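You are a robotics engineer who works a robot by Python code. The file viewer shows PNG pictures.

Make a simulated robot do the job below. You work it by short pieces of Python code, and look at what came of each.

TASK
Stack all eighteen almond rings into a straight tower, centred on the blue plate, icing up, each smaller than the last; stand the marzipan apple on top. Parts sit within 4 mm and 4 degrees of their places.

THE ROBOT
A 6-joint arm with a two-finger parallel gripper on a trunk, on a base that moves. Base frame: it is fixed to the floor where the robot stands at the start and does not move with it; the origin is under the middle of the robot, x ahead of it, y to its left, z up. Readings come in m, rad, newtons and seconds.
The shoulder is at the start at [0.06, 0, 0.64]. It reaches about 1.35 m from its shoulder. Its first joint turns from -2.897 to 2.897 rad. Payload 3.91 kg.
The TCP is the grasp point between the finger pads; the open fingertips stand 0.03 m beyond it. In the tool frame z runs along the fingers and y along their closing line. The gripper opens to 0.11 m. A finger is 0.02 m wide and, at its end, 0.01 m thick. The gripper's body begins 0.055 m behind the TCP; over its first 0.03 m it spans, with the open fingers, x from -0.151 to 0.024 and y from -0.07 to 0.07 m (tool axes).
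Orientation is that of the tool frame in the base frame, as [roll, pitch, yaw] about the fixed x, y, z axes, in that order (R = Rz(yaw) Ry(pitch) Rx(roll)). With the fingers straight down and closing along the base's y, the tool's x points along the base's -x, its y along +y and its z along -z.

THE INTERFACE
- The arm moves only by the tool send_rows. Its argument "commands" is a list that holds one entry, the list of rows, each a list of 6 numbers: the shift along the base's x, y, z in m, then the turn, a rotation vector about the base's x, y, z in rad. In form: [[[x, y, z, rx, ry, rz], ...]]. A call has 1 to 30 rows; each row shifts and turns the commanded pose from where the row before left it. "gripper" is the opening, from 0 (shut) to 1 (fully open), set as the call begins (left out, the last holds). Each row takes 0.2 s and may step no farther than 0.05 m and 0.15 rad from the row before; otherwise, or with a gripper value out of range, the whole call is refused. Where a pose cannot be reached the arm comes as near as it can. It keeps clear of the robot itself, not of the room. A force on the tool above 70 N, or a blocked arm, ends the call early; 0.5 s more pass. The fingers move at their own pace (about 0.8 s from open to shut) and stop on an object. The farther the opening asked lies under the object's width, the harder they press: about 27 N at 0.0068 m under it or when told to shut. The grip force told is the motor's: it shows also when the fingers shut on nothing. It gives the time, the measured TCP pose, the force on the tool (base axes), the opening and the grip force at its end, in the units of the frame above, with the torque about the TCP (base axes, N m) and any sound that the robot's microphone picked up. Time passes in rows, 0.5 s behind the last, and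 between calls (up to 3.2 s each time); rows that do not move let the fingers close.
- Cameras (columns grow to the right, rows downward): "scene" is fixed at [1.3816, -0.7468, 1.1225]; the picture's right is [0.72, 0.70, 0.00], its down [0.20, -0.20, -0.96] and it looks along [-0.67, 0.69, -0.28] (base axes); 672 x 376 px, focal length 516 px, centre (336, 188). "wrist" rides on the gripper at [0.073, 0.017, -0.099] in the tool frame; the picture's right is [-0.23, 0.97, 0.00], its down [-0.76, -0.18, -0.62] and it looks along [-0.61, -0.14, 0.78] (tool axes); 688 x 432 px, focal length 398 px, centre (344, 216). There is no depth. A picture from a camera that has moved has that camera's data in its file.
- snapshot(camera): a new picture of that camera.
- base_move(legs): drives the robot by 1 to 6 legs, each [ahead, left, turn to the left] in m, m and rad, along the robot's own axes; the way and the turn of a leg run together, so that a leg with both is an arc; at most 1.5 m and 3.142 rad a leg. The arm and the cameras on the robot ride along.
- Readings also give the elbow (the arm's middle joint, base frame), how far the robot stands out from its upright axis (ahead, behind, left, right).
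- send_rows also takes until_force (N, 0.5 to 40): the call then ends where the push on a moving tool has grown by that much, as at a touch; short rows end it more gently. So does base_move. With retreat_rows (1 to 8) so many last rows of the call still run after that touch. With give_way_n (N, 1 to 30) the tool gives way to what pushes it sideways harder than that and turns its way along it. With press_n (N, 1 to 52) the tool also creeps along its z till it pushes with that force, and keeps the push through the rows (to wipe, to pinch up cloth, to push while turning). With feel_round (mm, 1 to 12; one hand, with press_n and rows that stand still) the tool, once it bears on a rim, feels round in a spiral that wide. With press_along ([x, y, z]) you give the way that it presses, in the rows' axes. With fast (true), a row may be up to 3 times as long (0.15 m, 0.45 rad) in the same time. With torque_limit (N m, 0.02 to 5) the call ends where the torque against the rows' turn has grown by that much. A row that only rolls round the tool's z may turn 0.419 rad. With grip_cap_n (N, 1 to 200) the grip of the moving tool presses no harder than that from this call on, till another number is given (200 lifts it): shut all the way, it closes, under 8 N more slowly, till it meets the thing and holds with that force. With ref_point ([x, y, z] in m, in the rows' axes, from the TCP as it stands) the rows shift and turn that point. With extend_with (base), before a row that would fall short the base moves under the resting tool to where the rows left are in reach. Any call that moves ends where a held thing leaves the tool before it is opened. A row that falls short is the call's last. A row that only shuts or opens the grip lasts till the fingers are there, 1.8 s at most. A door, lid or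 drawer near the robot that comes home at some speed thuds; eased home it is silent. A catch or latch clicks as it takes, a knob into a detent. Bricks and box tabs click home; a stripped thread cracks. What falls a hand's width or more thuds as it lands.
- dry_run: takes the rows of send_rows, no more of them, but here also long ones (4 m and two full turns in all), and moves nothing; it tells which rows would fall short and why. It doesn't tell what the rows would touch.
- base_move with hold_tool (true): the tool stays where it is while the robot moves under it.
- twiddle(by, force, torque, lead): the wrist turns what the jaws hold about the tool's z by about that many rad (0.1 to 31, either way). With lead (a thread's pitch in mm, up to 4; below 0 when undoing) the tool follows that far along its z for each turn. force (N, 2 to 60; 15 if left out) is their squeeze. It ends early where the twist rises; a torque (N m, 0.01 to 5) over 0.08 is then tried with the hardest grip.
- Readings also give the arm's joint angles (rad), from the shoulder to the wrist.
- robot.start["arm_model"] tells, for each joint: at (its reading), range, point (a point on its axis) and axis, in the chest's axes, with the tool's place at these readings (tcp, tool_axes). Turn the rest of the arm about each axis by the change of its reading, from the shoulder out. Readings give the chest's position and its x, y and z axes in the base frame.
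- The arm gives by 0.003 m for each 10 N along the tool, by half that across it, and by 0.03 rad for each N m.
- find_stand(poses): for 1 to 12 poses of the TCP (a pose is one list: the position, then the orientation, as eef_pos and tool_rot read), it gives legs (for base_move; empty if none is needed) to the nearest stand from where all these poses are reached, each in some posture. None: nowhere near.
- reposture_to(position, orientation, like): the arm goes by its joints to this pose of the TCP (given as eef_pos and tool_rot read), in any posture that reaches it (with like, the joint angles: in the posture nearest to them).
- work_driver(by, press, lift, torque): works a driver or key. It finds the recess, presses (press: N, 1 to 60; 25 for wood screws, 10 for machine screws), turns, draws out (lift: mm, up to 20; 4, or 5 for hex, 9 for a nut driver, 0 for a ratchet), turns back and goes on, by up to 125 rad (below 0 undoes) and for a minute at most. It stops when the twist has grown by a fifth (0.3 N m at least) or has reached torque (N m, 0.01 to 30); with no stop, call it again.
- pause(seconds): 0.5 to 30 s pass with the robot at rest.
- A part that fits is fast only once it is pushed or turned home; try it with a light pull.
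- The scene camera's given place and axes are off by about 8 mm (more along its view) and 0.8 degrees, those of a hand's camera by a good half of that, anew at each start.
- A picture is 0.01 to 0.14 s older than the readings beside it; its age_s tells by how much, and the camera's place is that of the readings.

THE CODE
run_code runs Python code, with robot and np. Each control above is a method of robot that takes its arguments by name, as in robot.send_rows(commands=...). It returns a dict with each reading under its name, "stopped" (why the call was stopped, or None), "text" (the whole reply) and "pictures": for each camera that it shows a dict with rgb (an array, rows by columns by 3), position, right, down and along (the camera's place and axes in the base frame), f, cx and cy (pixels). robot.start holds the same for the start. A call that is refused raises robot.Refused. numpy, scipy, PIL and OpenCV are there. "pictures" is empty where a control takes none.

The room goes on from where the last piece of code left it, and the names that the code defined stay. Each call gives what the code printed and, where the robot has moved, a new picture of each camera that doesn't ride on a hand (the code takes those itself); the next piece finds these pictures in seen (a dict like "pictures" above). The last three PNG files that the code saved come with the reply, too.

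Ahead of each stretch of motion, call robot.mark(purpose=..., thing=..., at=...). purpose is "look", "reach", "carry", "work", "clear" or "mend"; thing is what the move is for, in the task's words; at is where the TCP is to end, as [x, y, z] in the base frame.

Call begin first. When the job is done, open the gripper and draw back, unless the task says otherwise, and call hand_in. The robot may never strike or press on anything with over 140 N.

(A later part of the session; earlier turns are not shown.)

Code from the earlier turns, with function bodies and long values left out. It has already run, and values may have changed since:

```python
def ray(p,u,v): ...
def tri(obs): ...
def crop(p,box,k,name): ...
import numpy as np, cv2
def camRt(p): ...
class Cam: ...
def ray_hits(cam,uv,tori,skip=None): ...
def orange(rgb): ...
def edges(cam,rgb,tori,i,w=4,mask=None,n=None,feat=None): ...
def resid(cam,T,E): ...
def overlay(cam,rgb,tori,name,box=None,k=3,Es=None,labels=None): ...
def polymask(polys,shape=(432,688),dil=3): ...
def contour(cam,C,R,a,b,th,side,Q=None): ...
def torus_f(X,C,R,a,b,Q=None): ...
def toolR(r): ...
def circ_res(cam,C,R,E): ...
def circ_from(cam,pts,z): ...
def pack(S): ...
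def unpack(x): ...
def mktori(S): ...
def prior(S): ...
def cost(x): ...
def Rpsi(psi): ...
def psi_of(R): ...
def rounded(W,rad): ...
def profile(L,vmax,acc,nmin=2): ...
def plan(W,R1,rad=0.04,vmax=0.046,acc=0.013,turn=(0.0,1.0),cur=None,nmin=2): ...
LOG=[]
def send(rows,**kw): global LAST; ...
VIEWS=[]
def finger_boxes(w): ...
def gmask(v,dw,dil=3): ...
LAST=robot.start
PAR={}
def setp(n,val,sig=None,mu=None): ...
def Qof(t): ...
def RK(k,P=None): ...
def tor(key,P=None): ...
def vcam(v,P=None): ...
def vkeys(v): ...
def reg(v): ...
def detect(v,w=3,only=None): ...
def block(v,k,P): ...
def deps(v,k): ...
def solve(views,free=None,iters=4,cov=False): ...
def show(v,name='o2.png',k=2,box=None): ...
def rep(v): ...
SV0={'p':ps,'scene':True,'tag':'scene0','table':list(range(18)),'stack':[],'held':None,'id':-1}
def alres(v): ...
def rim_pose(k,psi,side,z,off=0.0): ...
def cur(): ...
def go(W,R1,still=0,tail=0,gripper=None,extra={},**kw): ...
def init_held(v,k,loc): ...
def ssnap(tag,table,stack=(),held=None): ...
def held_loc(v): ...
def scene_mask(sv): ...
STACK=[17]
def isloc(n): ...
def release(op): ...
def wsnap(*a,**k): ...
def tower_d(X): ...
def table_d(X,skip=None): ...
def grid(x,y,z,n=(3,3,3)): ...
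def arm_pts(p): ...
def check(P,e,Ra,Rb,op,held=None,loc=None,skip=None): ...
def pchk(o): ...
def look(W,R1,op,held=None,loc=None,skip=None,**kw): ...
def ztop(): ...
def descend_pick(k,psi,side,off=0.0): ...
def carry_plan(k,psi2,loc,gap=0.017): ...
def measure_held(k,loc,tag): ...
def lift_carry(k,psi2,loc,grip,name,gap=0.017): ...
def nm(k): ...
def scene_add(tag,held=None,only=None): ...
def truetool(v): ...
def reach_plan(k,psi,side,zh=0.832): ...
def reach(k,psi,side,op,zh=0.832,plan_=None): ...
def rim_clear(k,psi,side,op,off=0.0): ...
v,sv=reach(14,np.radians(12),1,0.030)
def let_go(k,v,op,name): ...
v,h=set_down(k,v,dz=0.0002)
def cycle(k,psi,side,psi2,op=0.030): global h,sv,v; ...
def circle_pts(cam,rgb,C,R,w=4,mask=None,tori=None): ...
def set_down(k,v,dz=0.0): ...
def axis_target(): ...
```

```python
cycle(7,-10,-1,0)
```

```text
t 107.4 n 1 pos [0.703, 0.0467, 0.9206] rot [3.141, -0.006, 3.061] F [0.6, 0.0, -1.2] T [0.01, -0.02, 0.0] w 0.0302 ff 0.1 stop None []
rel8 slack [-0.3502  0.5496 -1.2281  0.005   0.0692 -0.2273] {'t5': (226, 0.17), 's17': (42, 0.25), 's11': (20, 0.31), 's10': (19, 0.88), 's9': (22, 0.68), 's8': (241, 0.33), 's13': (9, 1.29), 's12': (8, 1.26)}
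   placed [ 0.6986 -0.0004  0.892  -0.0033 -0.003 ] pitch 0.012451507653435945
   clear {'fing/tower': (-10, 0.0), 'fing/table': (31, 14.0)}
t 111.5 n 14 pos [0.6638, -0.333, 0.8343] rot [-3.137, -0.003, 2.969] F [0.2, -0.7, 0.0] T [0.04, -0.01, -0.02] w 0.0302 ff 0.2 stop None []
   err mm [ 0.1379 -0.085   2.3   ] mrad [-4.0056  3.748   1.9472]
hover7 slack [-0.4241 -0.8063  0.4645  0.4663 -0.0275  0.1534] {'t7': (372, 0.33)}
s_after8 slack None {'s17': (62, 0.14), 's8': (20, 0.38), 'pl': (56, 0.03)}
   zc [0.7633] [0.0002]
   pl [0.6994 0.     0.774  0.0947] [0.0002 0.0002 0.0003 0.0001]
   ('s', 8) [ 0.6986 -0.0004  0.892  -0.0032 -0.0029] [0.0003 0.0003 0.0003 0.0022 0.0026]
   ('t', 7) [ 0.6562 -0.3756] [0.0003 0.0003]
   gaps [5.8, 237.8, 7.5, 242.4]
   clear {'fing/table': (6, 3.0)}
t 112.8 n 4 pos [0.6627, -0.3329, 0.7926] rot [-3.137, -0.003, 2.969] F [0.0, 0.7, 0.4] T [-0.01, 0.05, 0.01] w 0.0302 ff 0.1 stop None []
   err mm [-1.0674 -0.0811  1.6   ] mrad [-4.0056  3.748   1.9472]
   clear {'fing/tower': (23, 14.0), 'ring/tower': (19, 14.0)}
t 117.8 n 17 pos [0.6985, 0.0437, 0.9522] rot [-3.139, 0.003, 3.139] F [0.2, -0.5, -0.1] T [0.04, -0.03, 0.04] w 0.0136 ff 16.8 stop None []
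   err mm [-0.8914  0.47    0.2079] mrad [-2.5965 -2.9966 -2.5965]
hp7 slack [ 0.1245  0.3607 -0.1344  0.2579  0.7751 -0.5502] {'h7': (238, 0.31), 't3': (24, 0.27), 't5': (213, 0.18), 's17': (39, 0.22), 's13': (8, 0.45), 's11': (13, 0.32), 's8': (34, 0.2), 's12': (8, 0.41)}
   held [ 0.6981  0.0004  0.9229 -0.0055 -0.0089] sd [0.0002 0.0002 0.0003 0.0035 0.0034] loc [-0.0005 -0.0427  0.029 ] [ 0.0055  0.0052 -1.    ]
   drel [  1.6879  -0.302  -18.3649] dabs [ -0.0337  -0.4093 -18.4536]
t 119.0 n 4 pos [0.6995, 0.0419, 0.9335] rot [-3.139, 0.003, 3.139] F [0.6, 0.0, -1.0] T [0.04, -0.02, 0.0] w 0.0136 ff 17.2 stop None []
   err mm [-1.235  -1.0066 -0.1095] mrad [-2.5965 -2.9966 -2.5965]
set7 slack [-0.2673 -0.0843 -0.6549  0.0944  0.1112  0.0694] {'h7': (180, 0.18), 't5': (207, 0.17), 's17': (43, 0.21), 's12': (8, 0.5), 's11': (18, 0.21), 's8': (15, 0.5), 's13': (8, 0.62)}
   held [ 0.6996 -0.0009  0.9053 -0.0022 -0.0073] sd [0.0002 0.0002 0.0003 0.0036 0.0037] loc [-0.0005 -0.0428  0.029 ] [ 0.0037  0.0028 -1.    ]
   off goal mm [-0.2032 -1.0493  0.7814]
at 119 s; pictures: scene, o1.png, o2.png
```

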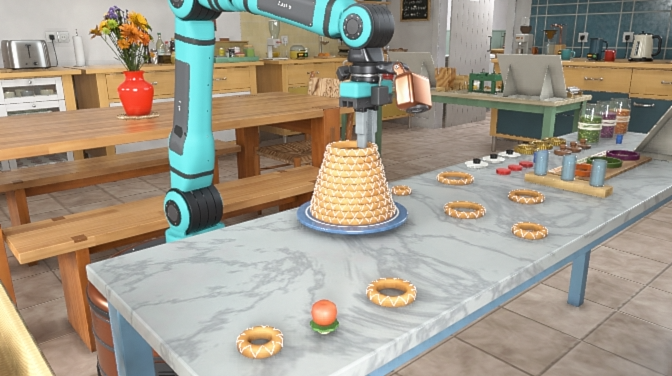

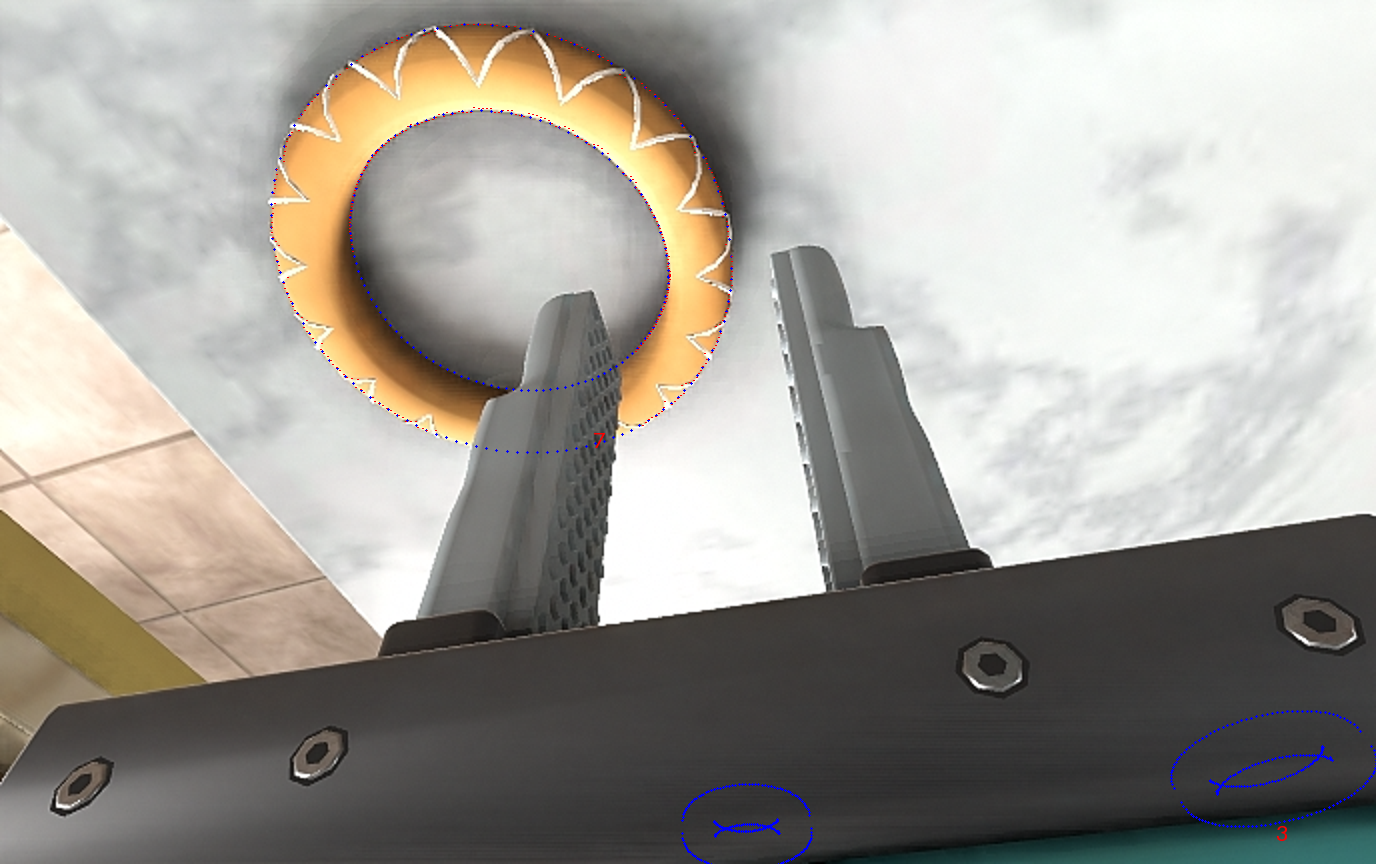

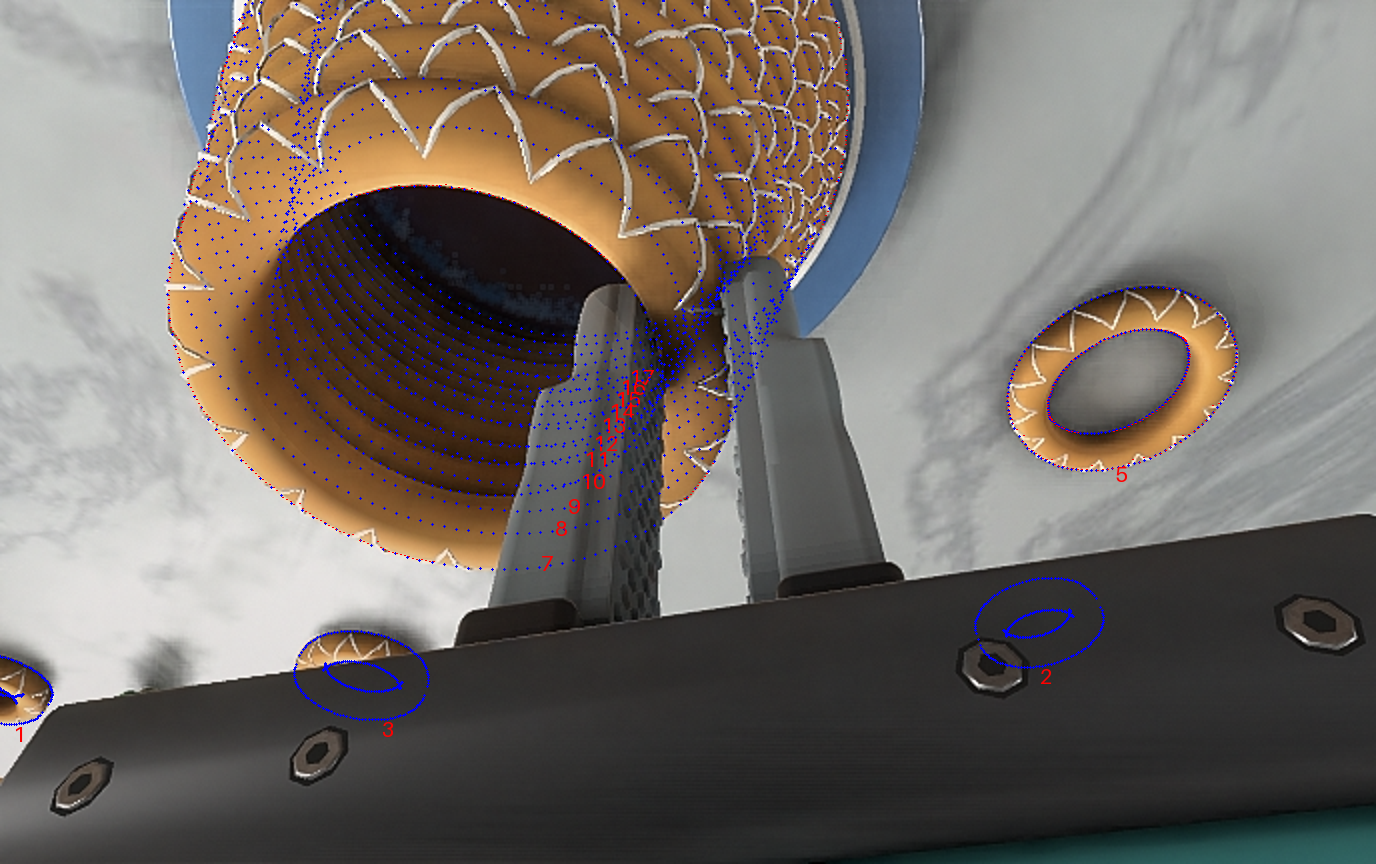

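```python
def DO(k): return 2*(RK(k)+0.0071)
def cycle2(k,psi,psi2,relop,plan_=None):
    global v,h,sv
    kp=k+1; op=min(0.11,DO(k)+0.018)
    v=let_go(kp,v,relop,nm(kp))
    assert np.linalg.norm(PAR[('s',kp)][:2]-PAR['pl'][:2])<0.0025
    psi=np.radians(psi)
    v,sv=reach(k,psi,0,op,plan_=plan_() if plan_ else None); show(v,'o1.png')
    assert ('t',k) in v['E'] and len(v['E'][('t',k)])>80 and np.median(abs(block(v,('t',k),PAR)))<0.5
    descend_pick(k,psi,0)
    assert LAST['stopped'] is None and LAST['force'][2]<3
    loc=np.array([0,0,0.028])
    v,h=lift_carry(k,np.radians(psi2),loc,DO(k)-0.005,nm(k),gap=0.020)
    print('   width expected',DO(k))
    assert abs(LAST['gripper_width']-DO(k))<0.004 and LAST['finger_force']>5
    v,h=set_down(k,v,dz=0.0); show(v)
cycle2(6,0,0,0.030)
```

```text
t 119.6 n 1 pos [0.699, 0.042, 0.9333] rot [-3.139, 0.001, 3.139] F [0.6, -0.8, 0.2] T [0.0, 0.01, 0.02] w 0.0306 ff 0.0 stop None []
rel7 slack [-0.329  -0.0963 -0.253   0.2315 -0.0801 -0.099 ] {'t5': (209, 0.17), 's17': (38, 0.18), 's12': (8, 0.61), 's11': (18, 0.17), 's10': (9, 0.18), 's9': (15, 0.43), 's8': (24, 0.57), 's7': (215, 0.21), 's13': (9, 0.16)}
   placed [ 0.6997 -0.0009  0.9043 -0.0025 -0.002 ] pitch 0.01229249524450593
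   clear {'fing/tower': (-7, 0.0), 'fing/table': (32, 13.0)}
t 122.8 n 13 pos [0.6997, 0.396, 0.8312] rot [-3.14, -0.001, 3.141] F [-0.2, -0.6, 0.3] T [-0.02, 0.0, 0.03] w 0.1099 ff 0.1 stop None []
   err mm [-0.2373 -0.1127 -0.8   ] mrad [-1.5924  1.0005 -0.5919]
hover6 slack [-0.5692  0.764  -0.2708 -0.2367 -0.3246 -0.1028] {'t6': (450, 0.15)}
s_after7 slack None {'s17': (61, 0.13), 's7': (22, 0.3), 'pl': (56, 0.03)}
   zc [0.7633] [0.0002]
   pl [0.6994 0.     0.774  0.0947] [0.0002 0.0002 0.0002 0.0001]
   ('s', 7) [ 0.6998 -0.0009  0.9043 -0.0022 -0.0016] [0.0003 0.0003 0.0003 0.0025 0.0028]
   ('t', 6) [0.6999 0.3962] [0.0003 0.0003]
   clear {'fing/table': (7, 2.75), 'body/table': (53, 3.0)}
t 124.1 n 4 pos [0.6989, 0.3963, 0.7901] rot [-3.14, -0.001, 3.141] F [0.9, 0.6, 0.5] T [-0.01, 0.0, 0.01] w 0.1099 ff 0.1 stop None []
   err mm [-0.994   0.0626 -0.9   ] mrad [-1.5924  1.0005 -0.5919]
   clear {'fing/tower': (23, 14.0), 'fing/table': (56, 0.0), 'body/table': (53, 0.0), 'ring/tower': (19, 14.0)}
t 128.2 n 17 pos [0.699, 0.0002, 0.9656] rot [-3.14, -0.003, 3.141] F [0.5, -0.7, 0.2] T [-0.01, 0.03, 0.02] w 0.0942 ff 21.0 stop None []
   err mm [-0.3881  0.1834  0.7523] mrad [-1.5918  3.0005 -0.5903]
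hp6 slack [-0.3209 -0.0775 -0.8612  0.1969  0.7238 -0.1971] {'h6': (314, 0.22), 't3': (43, 0.19), 't5': (66, 0.15), 's17': (20, 0.38), 's16': (13, 0.2), 's15': (12, 0.54), 's14': (14, 0.41), 's13': (13, 0.53), 's12': (16, 0.76), 's11': (12, 0.46), 's10': (13, 0.13), 's7': (44, 0.27)}
   held [ 0.7001 -0.0005  0.938  -0.0077 -0.0072] sd [0.0002 0.0002 0.0003 0.0033 0.0034] loc [-0.0021  0.0002  0.0272] [ 0.0088  0.0068 -0.9999]
   width expected 0.09355495919698205
   drel [ -0.0856   0.5487 -21.1445] dabs [ -1.4419  -0.1939 -20.7697]
t 129.5 n 4 pos [0.6985, 0.0014, 0.9439] rot [-3.14, -0.003, 3.141] F [0.5, 0.5, 0.0] T [0.0, 0.01, 0.01] w 0.0942 ff 20.9 stop None []
   err mm [-0.5312  0.9832  0.1219] mrad [-1.5918  3.0005 -0.5903]
set6 slack [ 0.231  -0.4556 -0.6199  0.8644  0.2549 -0.0766] {'h6': (236, 0.27), 't5': (54, 0.24), 's17': (17, 0.29), 's16': (10, 0.6), 's15': (14, 0.48), 's14': (17, 1.1), 's13': (18, 0.53), 's12': (19, 0.47), 's11': (19, 0.38), 's10': (9, 0.18), 's9': (9, 0.39), 's8': (13, 0.73), 's7': (12, 0.14)}
   held [ 0.6999 -0.0001  0.9167 -0.0059 -0.0074] sd [0.0003 0.0001 0.0004 0.0034 0.0046] loc [-0.0022  0.0002  0.0273] [ 0.0083  0.0057 -0.9999]
   off goal mm [-0.1725 -0.1093 -0.1157]
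at 130 s; pictures: scene, o1.png, o2.png
```

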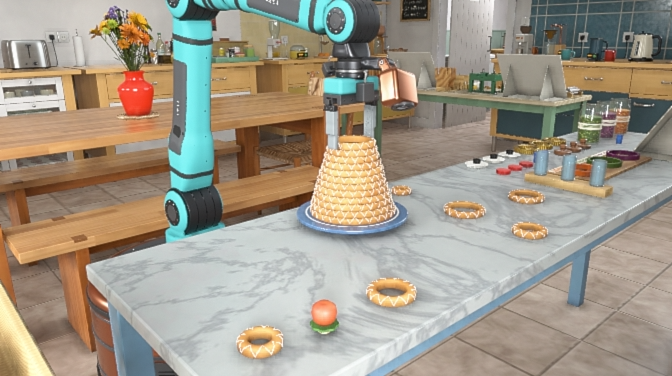

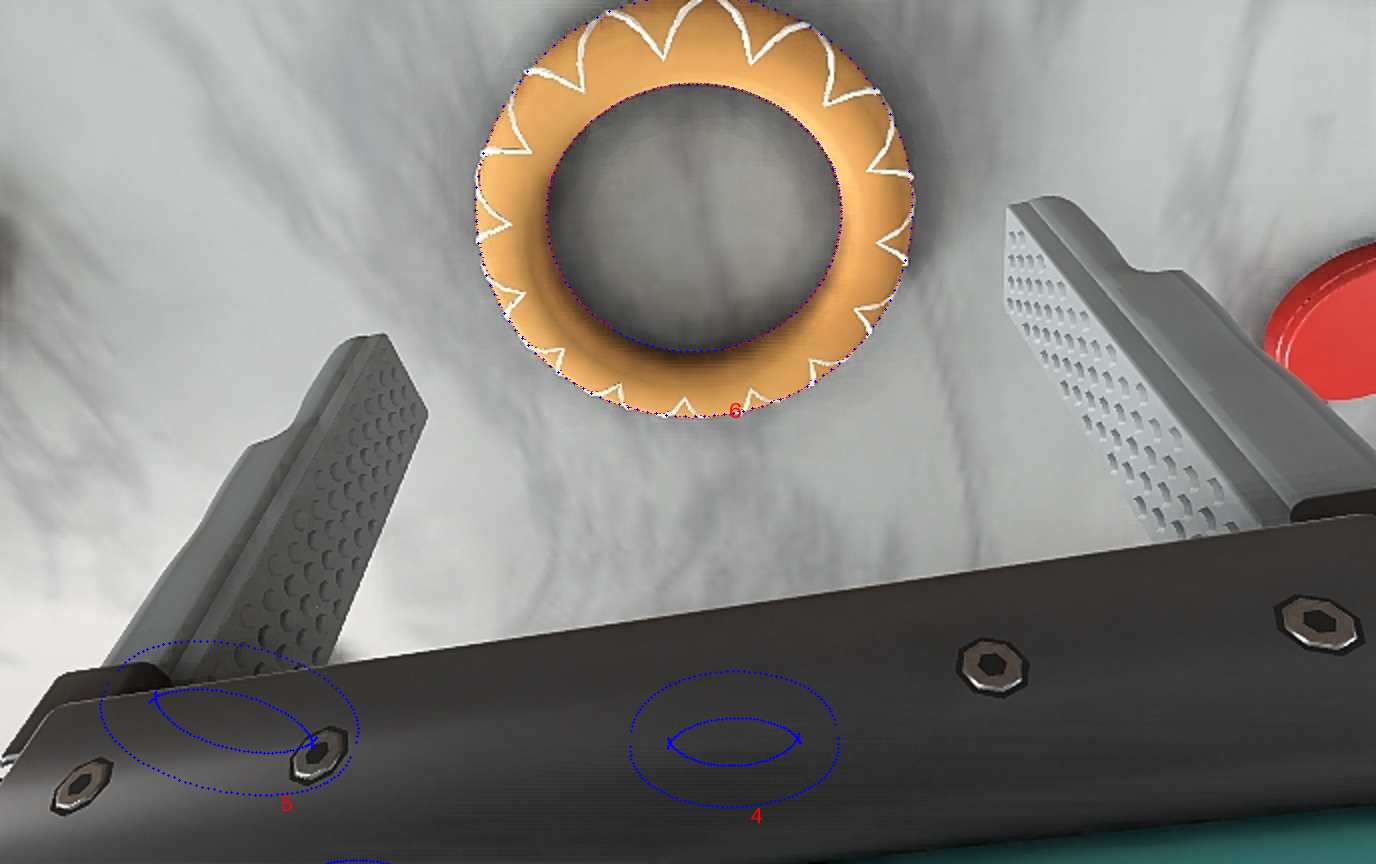

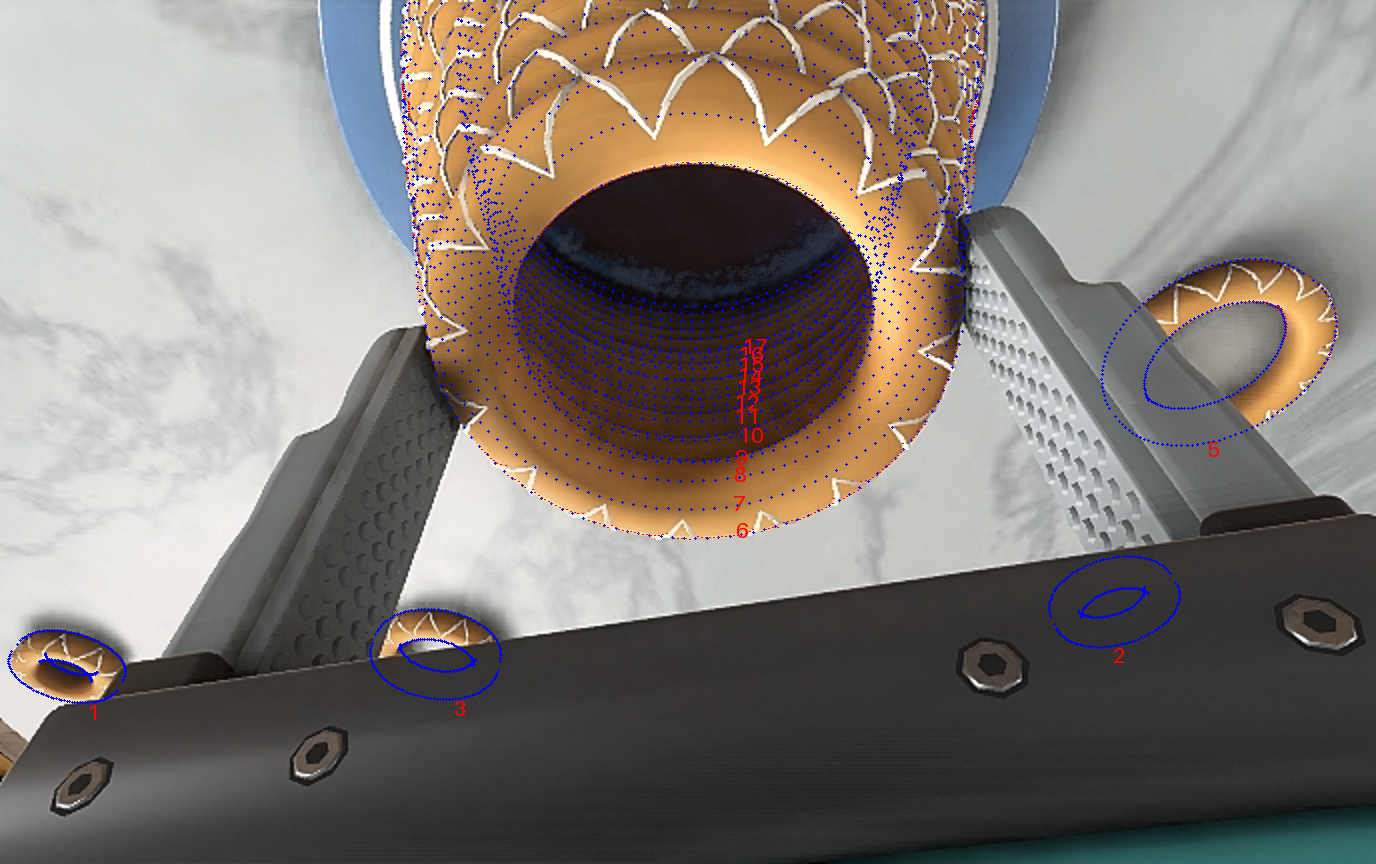

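```python
cycle2(5,0,0,0.106)
```

```text
t 130.1 n 1 pos [0.6978, -0.001, 0.9437] rot [-3.14, -0.003, 3.141] F [-0.3, -0.8, -0.2] T [0.01, -0.01, 0.01] w 0.1061 ff 0.1 stop None []
rel6 slack [-0.205  -0.0128  0.914   0.357   0.2018  0.3475] {'t3': (20, 0.26), 't5': (26, 0.44), 's17': (18, 0.43), 's16': (14, 1.06), 's15': (14, 0.51), 's14': (16, 0.84), 's13': (18, 0.61), 's12': (16, 0.72), 's11': (18, 0.51), 's10': (12, 0.79), 's9': (11, 0.74), 's8': (15, 0.89), 's7': (14, 0.47), 's6': (263, 0.4)}
   placed [ 0.6999 -0.0007  0.917  -0.0023 -0.0049] pitch 0.012687679028589915
   clear {'fing/tower': (2, 0.0), 'fing/table': (32, 11.0)}
t 133.0 n 11 pos [0.851, 0.1902, 0.8315] rot [-3.14, -0.003, 3.141] F [0.1, -0.2, 0.7] T [-0.02, 0.03, 0.0] w 0.1061 ff 0.1 stop None []
   err mm [ 0.7433  0.7192 -0.5   ] mrad [-1.5918  3.0005 -0.5903]
hover5 slack [ 0.2467 -0.5705 -0.4277  0.37   -0.0812 -0.2452] {'t4': (15, 0.22), 't5': (437, 0.17)}
s_after6 slack None {'s17': (61, 0.1), 's6': (16, 0.24), 'pl': (53, 0.03)}
   zc [0.7633] [0.0002]
   pl [0.6994 0.     0.774  0.0947] [0.0002 0.0002 0.0002 0.0001]
   ('s', 6) [ 0.6998 -0.0006  0.917  -0.0021 -0.0048] [0.0004 0.0002 0.0003 0.0028 0.0028]
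   ('t', 5) [0.8503 0.1895] [0.0003 0.0002]
   clear {'fing/table': (9, 2.75)}
t 134.2 n 4 pos [0.8493, 0.1905, 0.7907] rot [-3.14, -0.003, 3.141] F [0.8, -0.3, -0.6] T [0.0, 0.02, 0.02] w 0.1061 ff 0.1 stop None []
   err mm [-0.9895  1.0495 -0.3   ] mrad [-1.5918  3.0005 -0.5903]
   clear {'fing/tower': (23, 12.0), 'ring/tower': (19, 12.0)}
t 138.1 n 15 pos [0.7003, -0.0013, 0.9776] rot [3.137, 0.0, 3.139] F [0.8, -0.2, -0.8] T [0.0, -0.04, 0.02] w 0.0854 ff 16.3 stop None []
   err mm [ 0.8929 -1.3242  0.1072] mrad [ 4.5927 -0.006  -2.5926]
hp5 slack [ 0.4607  0.2195 -0.2634 -0.0667  1.1987 -0.1328] {'h5': (263, 0.16), 't3': (39, 0.25), 's17': (17, 0.26), 's16': (14, 0.37), 's15': (13, 0.37), 's14': (15, 0.74), 's13': (16, 0.28), 's12': (16, 0.39), 's11': (14, 0.34), 's10': (12, 0.29), 's9': (14, 0.44), 's8': (12, 0.28), 's6': (43, 0.23), 's7': (8, 0.18)}
   held [ 0.7009 -0.001   0.9505  0.0019 -0.0109] sd [0.0003 0.0002 0.0003 0.0042 0.0038] loc [-0.002   0.0001  0.0273] [ 0.0088  0.001  -1.    ]
   width expected 0.08603958067425282
   drel [ -0.7876   1.134  -20.9738] dabs [ -1.3397  -0.0608 -20.7147]
t 139.3 n 4 pos [0.6969, -0.0003, 0.9572] rot [3.137, 0.0, 3.139] F [-0.1, 0.7, -0.9] T [-0.01, 0.01, 0.0] w 0.0854 ff 15.8 stop None []
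   err mm [-1.6091 -1.2193  0.6292] mrad [ 4.5927 -0.006  -2.5926]
set5 slack [ 0.5108  0.4473 -0.3777 -0.3399  0.466   0.1692] {'h5': (200, 0.39), 't3': (19, 0.16), 's17': (18, 0.45), 's16': (11, 0.48), 's15': (12, 0.73), 's14': (12, 0.32), 's13': (14, 0.36), 's12': (18, 0.72), 's11': (14, 0.46), 's10': (12, 0.17), 's7': (10, 0.37)}
   held [ 0.699   0.0001  0.9306  0.0016 -0.0085] sd [0.0004 0.0002 0.0004 0.0043 0.0053] loc [-0.0019  0.0003  0.0273] [ 0.0075  0.0021 -1.    ]
   off goal mm [-1.0409  0.0437  1.0581]
at 139 s; pictures: scene, o1.png, o2.png
```

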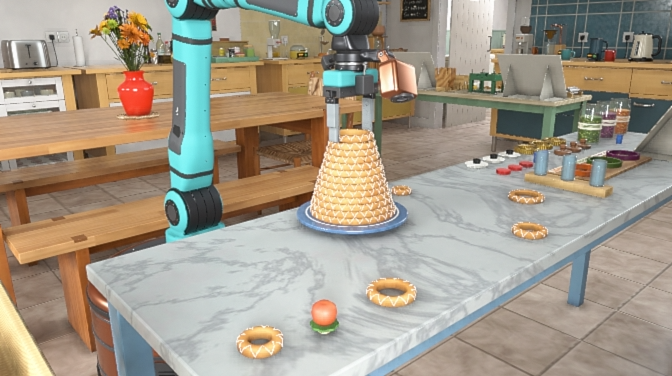

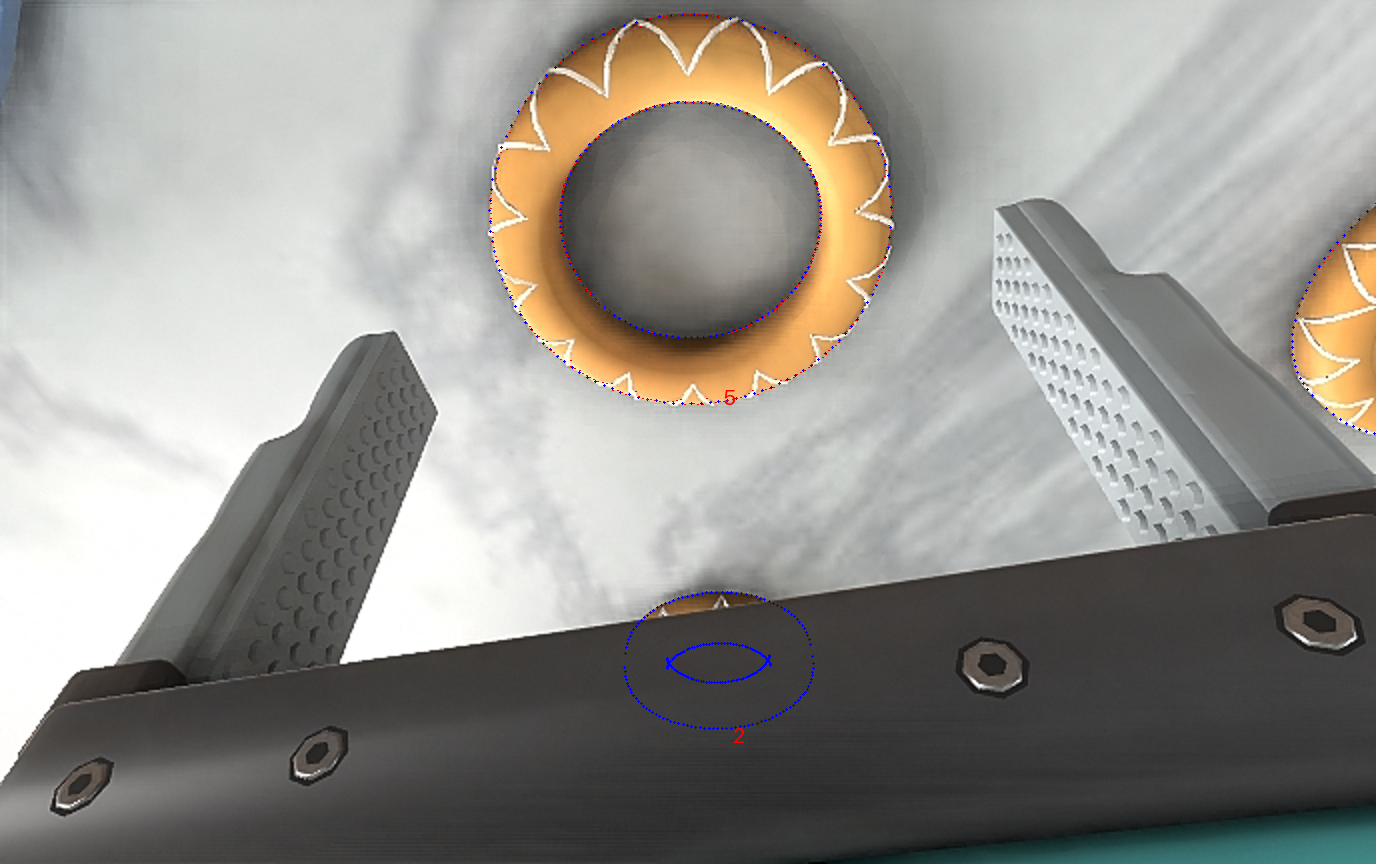

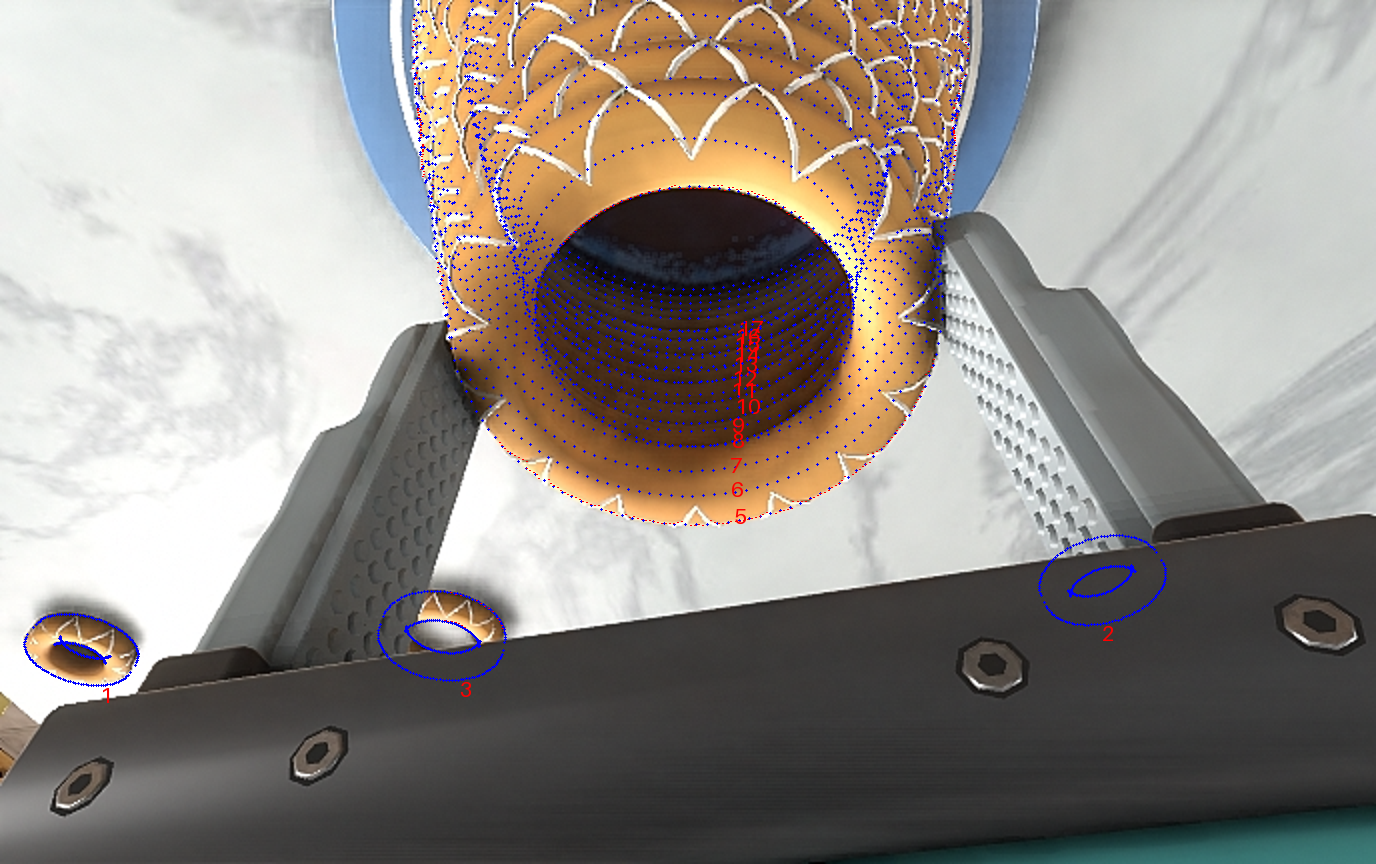

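```python
cS=vcam(SV0)
B_=np.array([cS.onz(np.array(u/3),np.array(v_/3),0.757) for u,v_ in [(1575,545),(1815,592),(1835,580),(1510,522)]]);print(B_)
assert B_[:,1].min()>0.49
cycle2(4,0,0,0.098)
```

```text
[[0.8403 0.5037 0.757 ]
 [1.0336 0.5006 0.757 ]
 [1.0345 0.5441 0.757 ]
 [0.7638 0.537  0.757 ]]
t 140.1 n 1 pos [0.6971, -0.0003, 0.9569] rot [3.137, 0.0, 3.139] F [-0.5, -0.3, 0.1] T [0.01, 0.01, 0.01] w 0.0986 ff 0.0 stop None []
rel5 slack [ 0.5643  0.3665  0.1876 -0.3884  0.7639 -0.0493] {'t3': (41, 0.17), 's17': (18, 0.37), 's16': (8, 0.48), 's15': (9, 0.77), 's14': (14, 0.56), 's13': (14, 0.32), 's12': (17, 0.54), 's11': (16, 0.51), 's10': (18, 0.18), 's9': (10, 1.04), 's8': (12, 1.44), 's7': (9, 0.62), 's6': (16, 0.23), 's5': (230, 0.35)}
   placed [ 0.699  -0.0001  0.9295  0.0007 -0.0029] pitch 0.012509567593260718
   clear {'fing/tower': (2, 0.0), 'fing/table': (32, 15.0)}
t 144.4 n 15 pos [0.9048, 0.3677, 0.8324] rot [3.139, 0.0, 3.139] F [-0.3, 0.2, -0.1] T [0.02, -0.04, -0.01] w 0.0986 ff 0.0 stop None []
   err mm [-0.2566  1.072   0.4   ] mrad [ 2.5927 -0.0034 -2.5927]
hover4 slack [ 0.4112 -0.2828  0.5954  0.3267  0.1007  0.3745] {'t2': (30, 0.39), 't4': (380, 0.13)}
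s_after5 slack None {'s17': (61, 0.13), 's5': (19, 0.3), 'pl': (54, 0.03)}
   zc [0.7633] [0.0002]
   pl [ 0.6994 -0.      0.774   0.0947] [0.0002 0.0002 0.0002 0.0001]
   ('s', 5) [ 0.699  -0.0001  0.9295  0.0004 -0.0028] [0.0004 0.0003 0.0003 0.0031 0.003 ]
   ('t', 4) [0.9049 0.3666] [0.0003 0.0003]
   clear {'fing/table': (9, 2.75)}
t 145.7 n 4 pos [0.9037, 0.3674, 0.7922] rot [3.139, 0.0, 3.139] F [-0.6, 0.0, -0.9] T [0.02, 0.0, 0.0] w 0.0986 ff 0.2 stop None []
   err mm [-1.2494  0.8397  1.2   ] mrad [ 2.5927 -0.0034 -2.5927]
   clear {'fing/tower': (23, 15.0), 'ring/tower': (19, 15.0)}
t 151.1 n 18 pos [0.6985, 0.0001, 0.9904] rot [3.141, -0.004, 3.141] F [0.1, -0.2, 0.4] T [0.02, -0.02, 0.03] w 0.0788 ff 16.7 stop None []
   err mm [-0.9039  0.1021  0.4315] mrad [ 0.5938  3.9998 -0.5938]
hp4 slack [ 0.2518  0.6404 -0.118  -0.6744  0.563  -0.2001] {'h4': (166, 0.29), 't3': (34, 0.26), 's17': (19, 0.35), 's16': (13, 0.24), 's15': (13, 0.86), 's14': (14, 0.97), 's13': (14, 0.68), 's12': (10, 0.7), 's11': (10, 0.3), 's10': (8, 0.36), 's9': (13, 0.63), 's8': (9, 0.49), 's7': (11, 0.49)}
   held [ 0.6994 -0.0009  0.961   0.0041 -0.0037] sd [0.0005 0.0002 0.0004 0.0052 0.0048] loc [-0.002  -0.      0.0287] [ 0.0052 -0.003  -1.    ]
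   width expected 0.07852553966353933
   drel [  0.559    1.0507 -19.0308] dabs [ -1.4672   0.193  -19.3356]
t 152.3 n 4 pos [0.6992, 0.0019, 0.9695] rot [3.141, -0.004, 3.141] F [0.7, 0.7, 0.1] T [0.01, 0.03, -0.01] w 0.0788 ff 16.2 stop None []
   err mm [-0.3576  1.023  -1.3768] mrad [ 0.5938  3.9998 -0.5938]
set4 slack [-0.2842  0.7875 -0.3409 -0.5508  0.2508 -0.082 ] {'h4': (166, 0.17), 't3': (20, 0.52), 's17': (22, 0.3), 's16': (11, 0.42), 's15': (13, 0.38), 's14': (13, 0.43), 's13': (13, 0.34), 's12': (16, 0.49), 's11': (10, 0.39), 's10': (11, 0.15), 's8': (9, 0.38), 's7': (14, 0.4), 's6': (11, 0.21)}
   held [ 0.6993  0.001   0.9431  0.0006 -0.0037] sd [0.0005 0.0002 0.0004 0.0047 0.0057] loc [-0.0019 -0.      0.0285] [ 0.0057  0.0007 -1.    ]
   off goal mm [-0.6582  0.8714  1.1407]
at 152 s; pictures: scene, o1.png, o2.png
```

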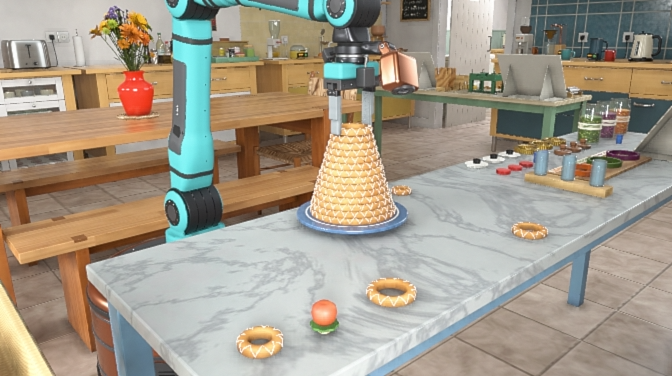

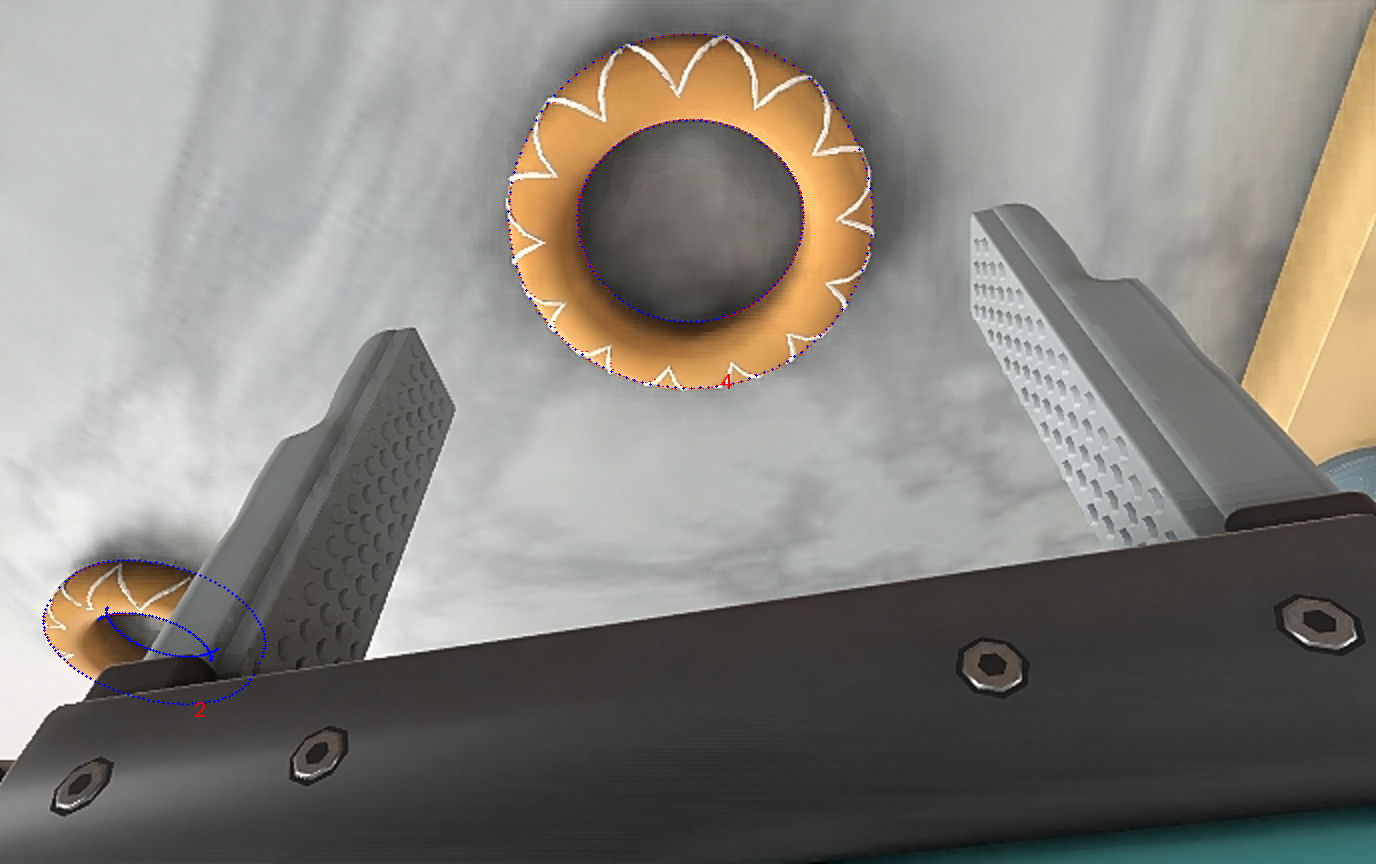

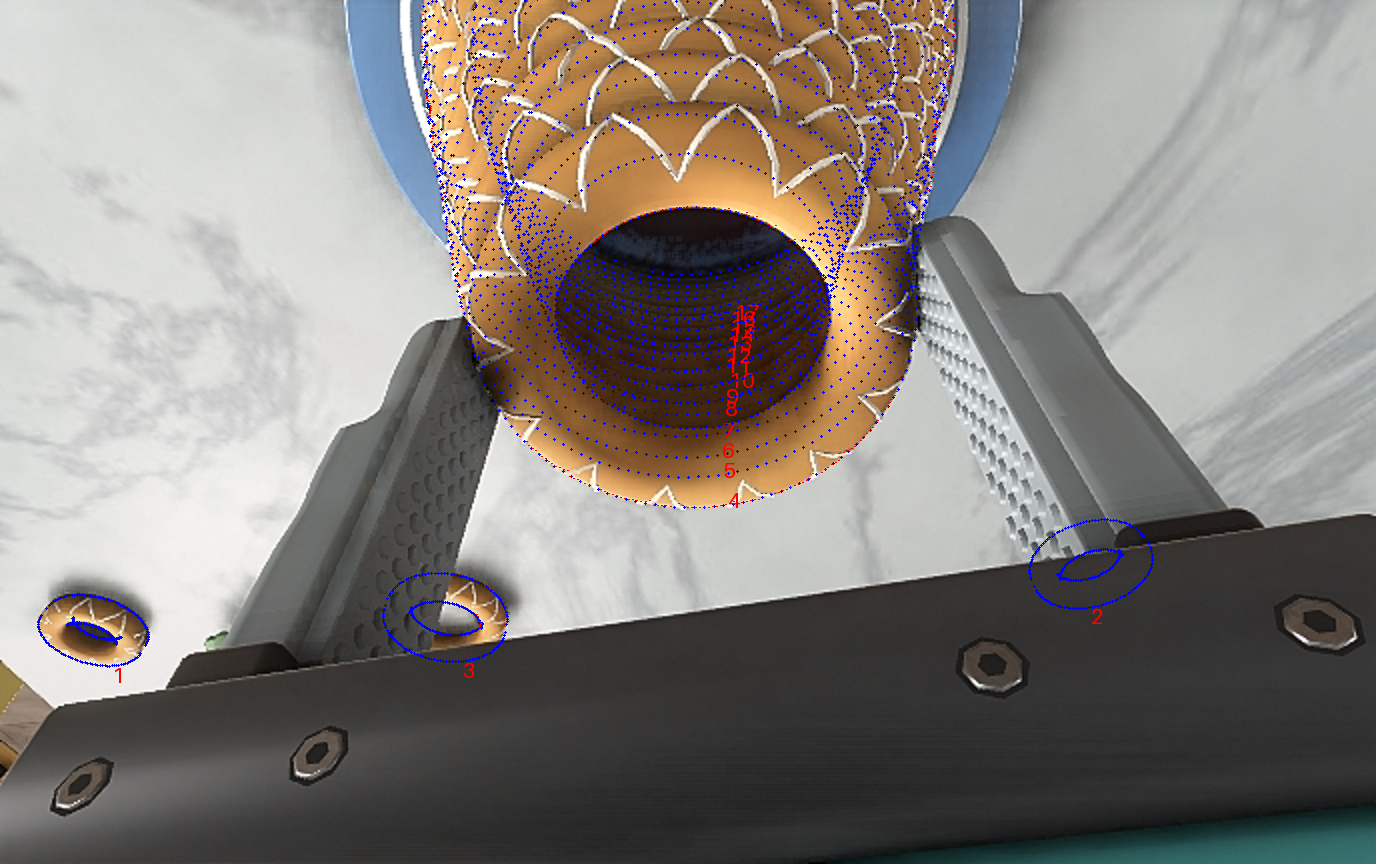

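```python
cycle2(3,0,0,0.090)
vh=[x for x in VIEWS if x['tag']=='hover3'][0]; print([ (l['eef_pos'],l['elbow']) for l in LOG[-4:]], arm_pts(np.array(LOG[-3]['eef_pos']))[0])
```

```text
t 152.9 n 1 pos [0.6984, 0.0002, 0.9707] rot [3.141, -0.004, 3.141] F [0.5, 0.2, -0.6] T [0.02, 0.0, 0.02] w 0.0895 ff 0.0 stop None []
rel4 slack [ 1.0429  0.3457 -0.6946  0.1957  0.8993  0.2749] {'t3': (38, 0.3), 's17': (19, 0.19), 's16': (11, 0.44), 's15': (10, 0.4), 's14': (10, 0.22), 's13': (15, 0.2), 's12': (15, 0.4), 's10': (14, 0.31), 's8': (9, 0.48), 's7': (16, 0.36), 's6': (16, 0.35), 's5': (18, 1.1), 's4': (188, 0.4)}
   placed [ 0.6998  0.001   0.9419  0.0009 -0.0026] pitch 0.012452584717887683
   clear {'fing/tower': (3, 0.0), 'fing/table': (32, 13.0)}
t 156.8 n 13 pos [0.9647, -0.2077, 0.8313] rot [3.139, -0.004, 3.141] F [0.3, 0.2, -0.2] T [0.03, -0.01, -0.02] w 0.0895 ff 0.0 stop None []
   err mm [-1.5533 -1.3281 -0.7   ] mrad [ 2.5938  3.9992 -0.5978]
hover3 slack [-0.1045 -1.2959  0.1238  0.6402 -0.15   -0.099 ] {'t3': (345, 0.26)}
s_after4 slack None {}
   zc [0.7633] [0.0002]
   pl [ 0.6994 -0.      0.774   0.0947] [0.0002 0.0002 0.0002 0.0001]
   ('s', 4) [ 0.6998  0.001   0.9419  0.0009 -0.0027] [0.0004 0.0003 0.0003 0.0034 0.0033]
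   ('t', 3) [ 0.9664 -0.2064] [0.0003 0.0003]
   clear {'fing/table': (9, 2.75), 'body/table': (57, 4.0)}
t 158.2 n 4 pos [0.9655, -0.2071, 0.7912] rot [3.139, -0.004, 3.141] F [0.2, -0.7, -0.8] T [0.0, 0.0, -0.03] w 0.0895 ff 0.1 stop None []
   err mm [-0.8647 -0.677   0.2   ] mrad [ 2.5938  3.9992 -0.5978]
   clear {'fing/tower': (23, 14.0), 'body/table': (57, 0.0), 'ring/tower': (19, 14.0)}
t 163.0 n 17 pos [0.6995, -0.0008, 1.0027] rot [3.139, -0.004, -3.141] F [-0.5, -0.8, -0.1] T [-0.01, 0.0, 0.0] w 0.0687 ff 10.7 stop None []
   err mm [ 0.0917 -0.7909  0.2743] mrad [2.5915 4.0008 0.5875]
hp3 slack [ 0.0474  0.2035 -0.2144 -0.079   0.1406  0.0948] {'h3': (109, 0.28), 's17': (20, 0.45), 's16': (15, 0.42), 's15': (13, 0.83), 's14': (12, 0.26), 's13': (13, 0.62), 's12': (16, 0.6), 's11': (15, 0.8), 's10': (12, 0.43), 's9': (14, 0.26), 's8': (14, 0.32), 's7': (17, 0.34), 's6': (12, 0.51)}
   held [ 0.7003  0.0002  0.9737  0.0026 -0.0015] sd [0.0005 0.0002 0.0005 0.0067 0.0061] loc [-0.0019  0.0001  0.0288] [ 0.0064 -0.0005 -1.    ]
   width expected 0.07102961284074018
   drel [ -0.2457   0.1782 -19.2865] dabs [ -1.2393   0.2591 -19.2098]
t 164.2 n 4 pos [0.6986, -0.0009, 0.9826] rot [3.139, -0.004, -3.141] F [0.8, -0.1, -0.4] T [0.0, 0.03, 0.01] w 0.0687 ff 10.6 stop None []
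   err mm [-0.3639 -1.0852 -0.5546] mrad [2.5915 4.0008 0.5875]
set3 slack [ 0.4004  0.5685 -0.5487 -0.1829  0.2333  0.0795] {'h3': (122, 0.31), 's17': (21, 0.35), 's16': (12, 0.38), 's15': (13, 0.59), 's14': (14, 0.65), 's13': (14, 0.4), 's12': (15, 0.44), 's11': (11, 0.18), 's10': (10, 0.41), 's9': (10, 0.5), 's8': (12, 0.67), 's7': (12, 0.37), 's6': (14, 0.44)}
   held [ 0.6991  0.0001  0.9552  0.002  -0.0035] sd [0.0005 0.0002 0.0006 0.0062 0.0066] loc [-0.0018  0.0002  0.0287] [ 0.0049  0.0005 -1.    ]
   off goal mm [-1.04   -0.332   0.8222]
[([0.9647, -0.2077, 0.8313], [0.4266, -0.086, 1.1018]), ([0.9655, -0.2071, 0.7912], [0.4298, -0.0872, 1.0957]), ([0.6995, -0.0008, 1.0027], [0.1489, -0.0012, 1.2273]), ([0.6986, -0.0009, 0.9826], [0.1489, -0.0012, 1.2273])] [ 0.4384 -0.0865  1.091 ]
at 164 s; pictures: scene, o1.png, o2.png
```

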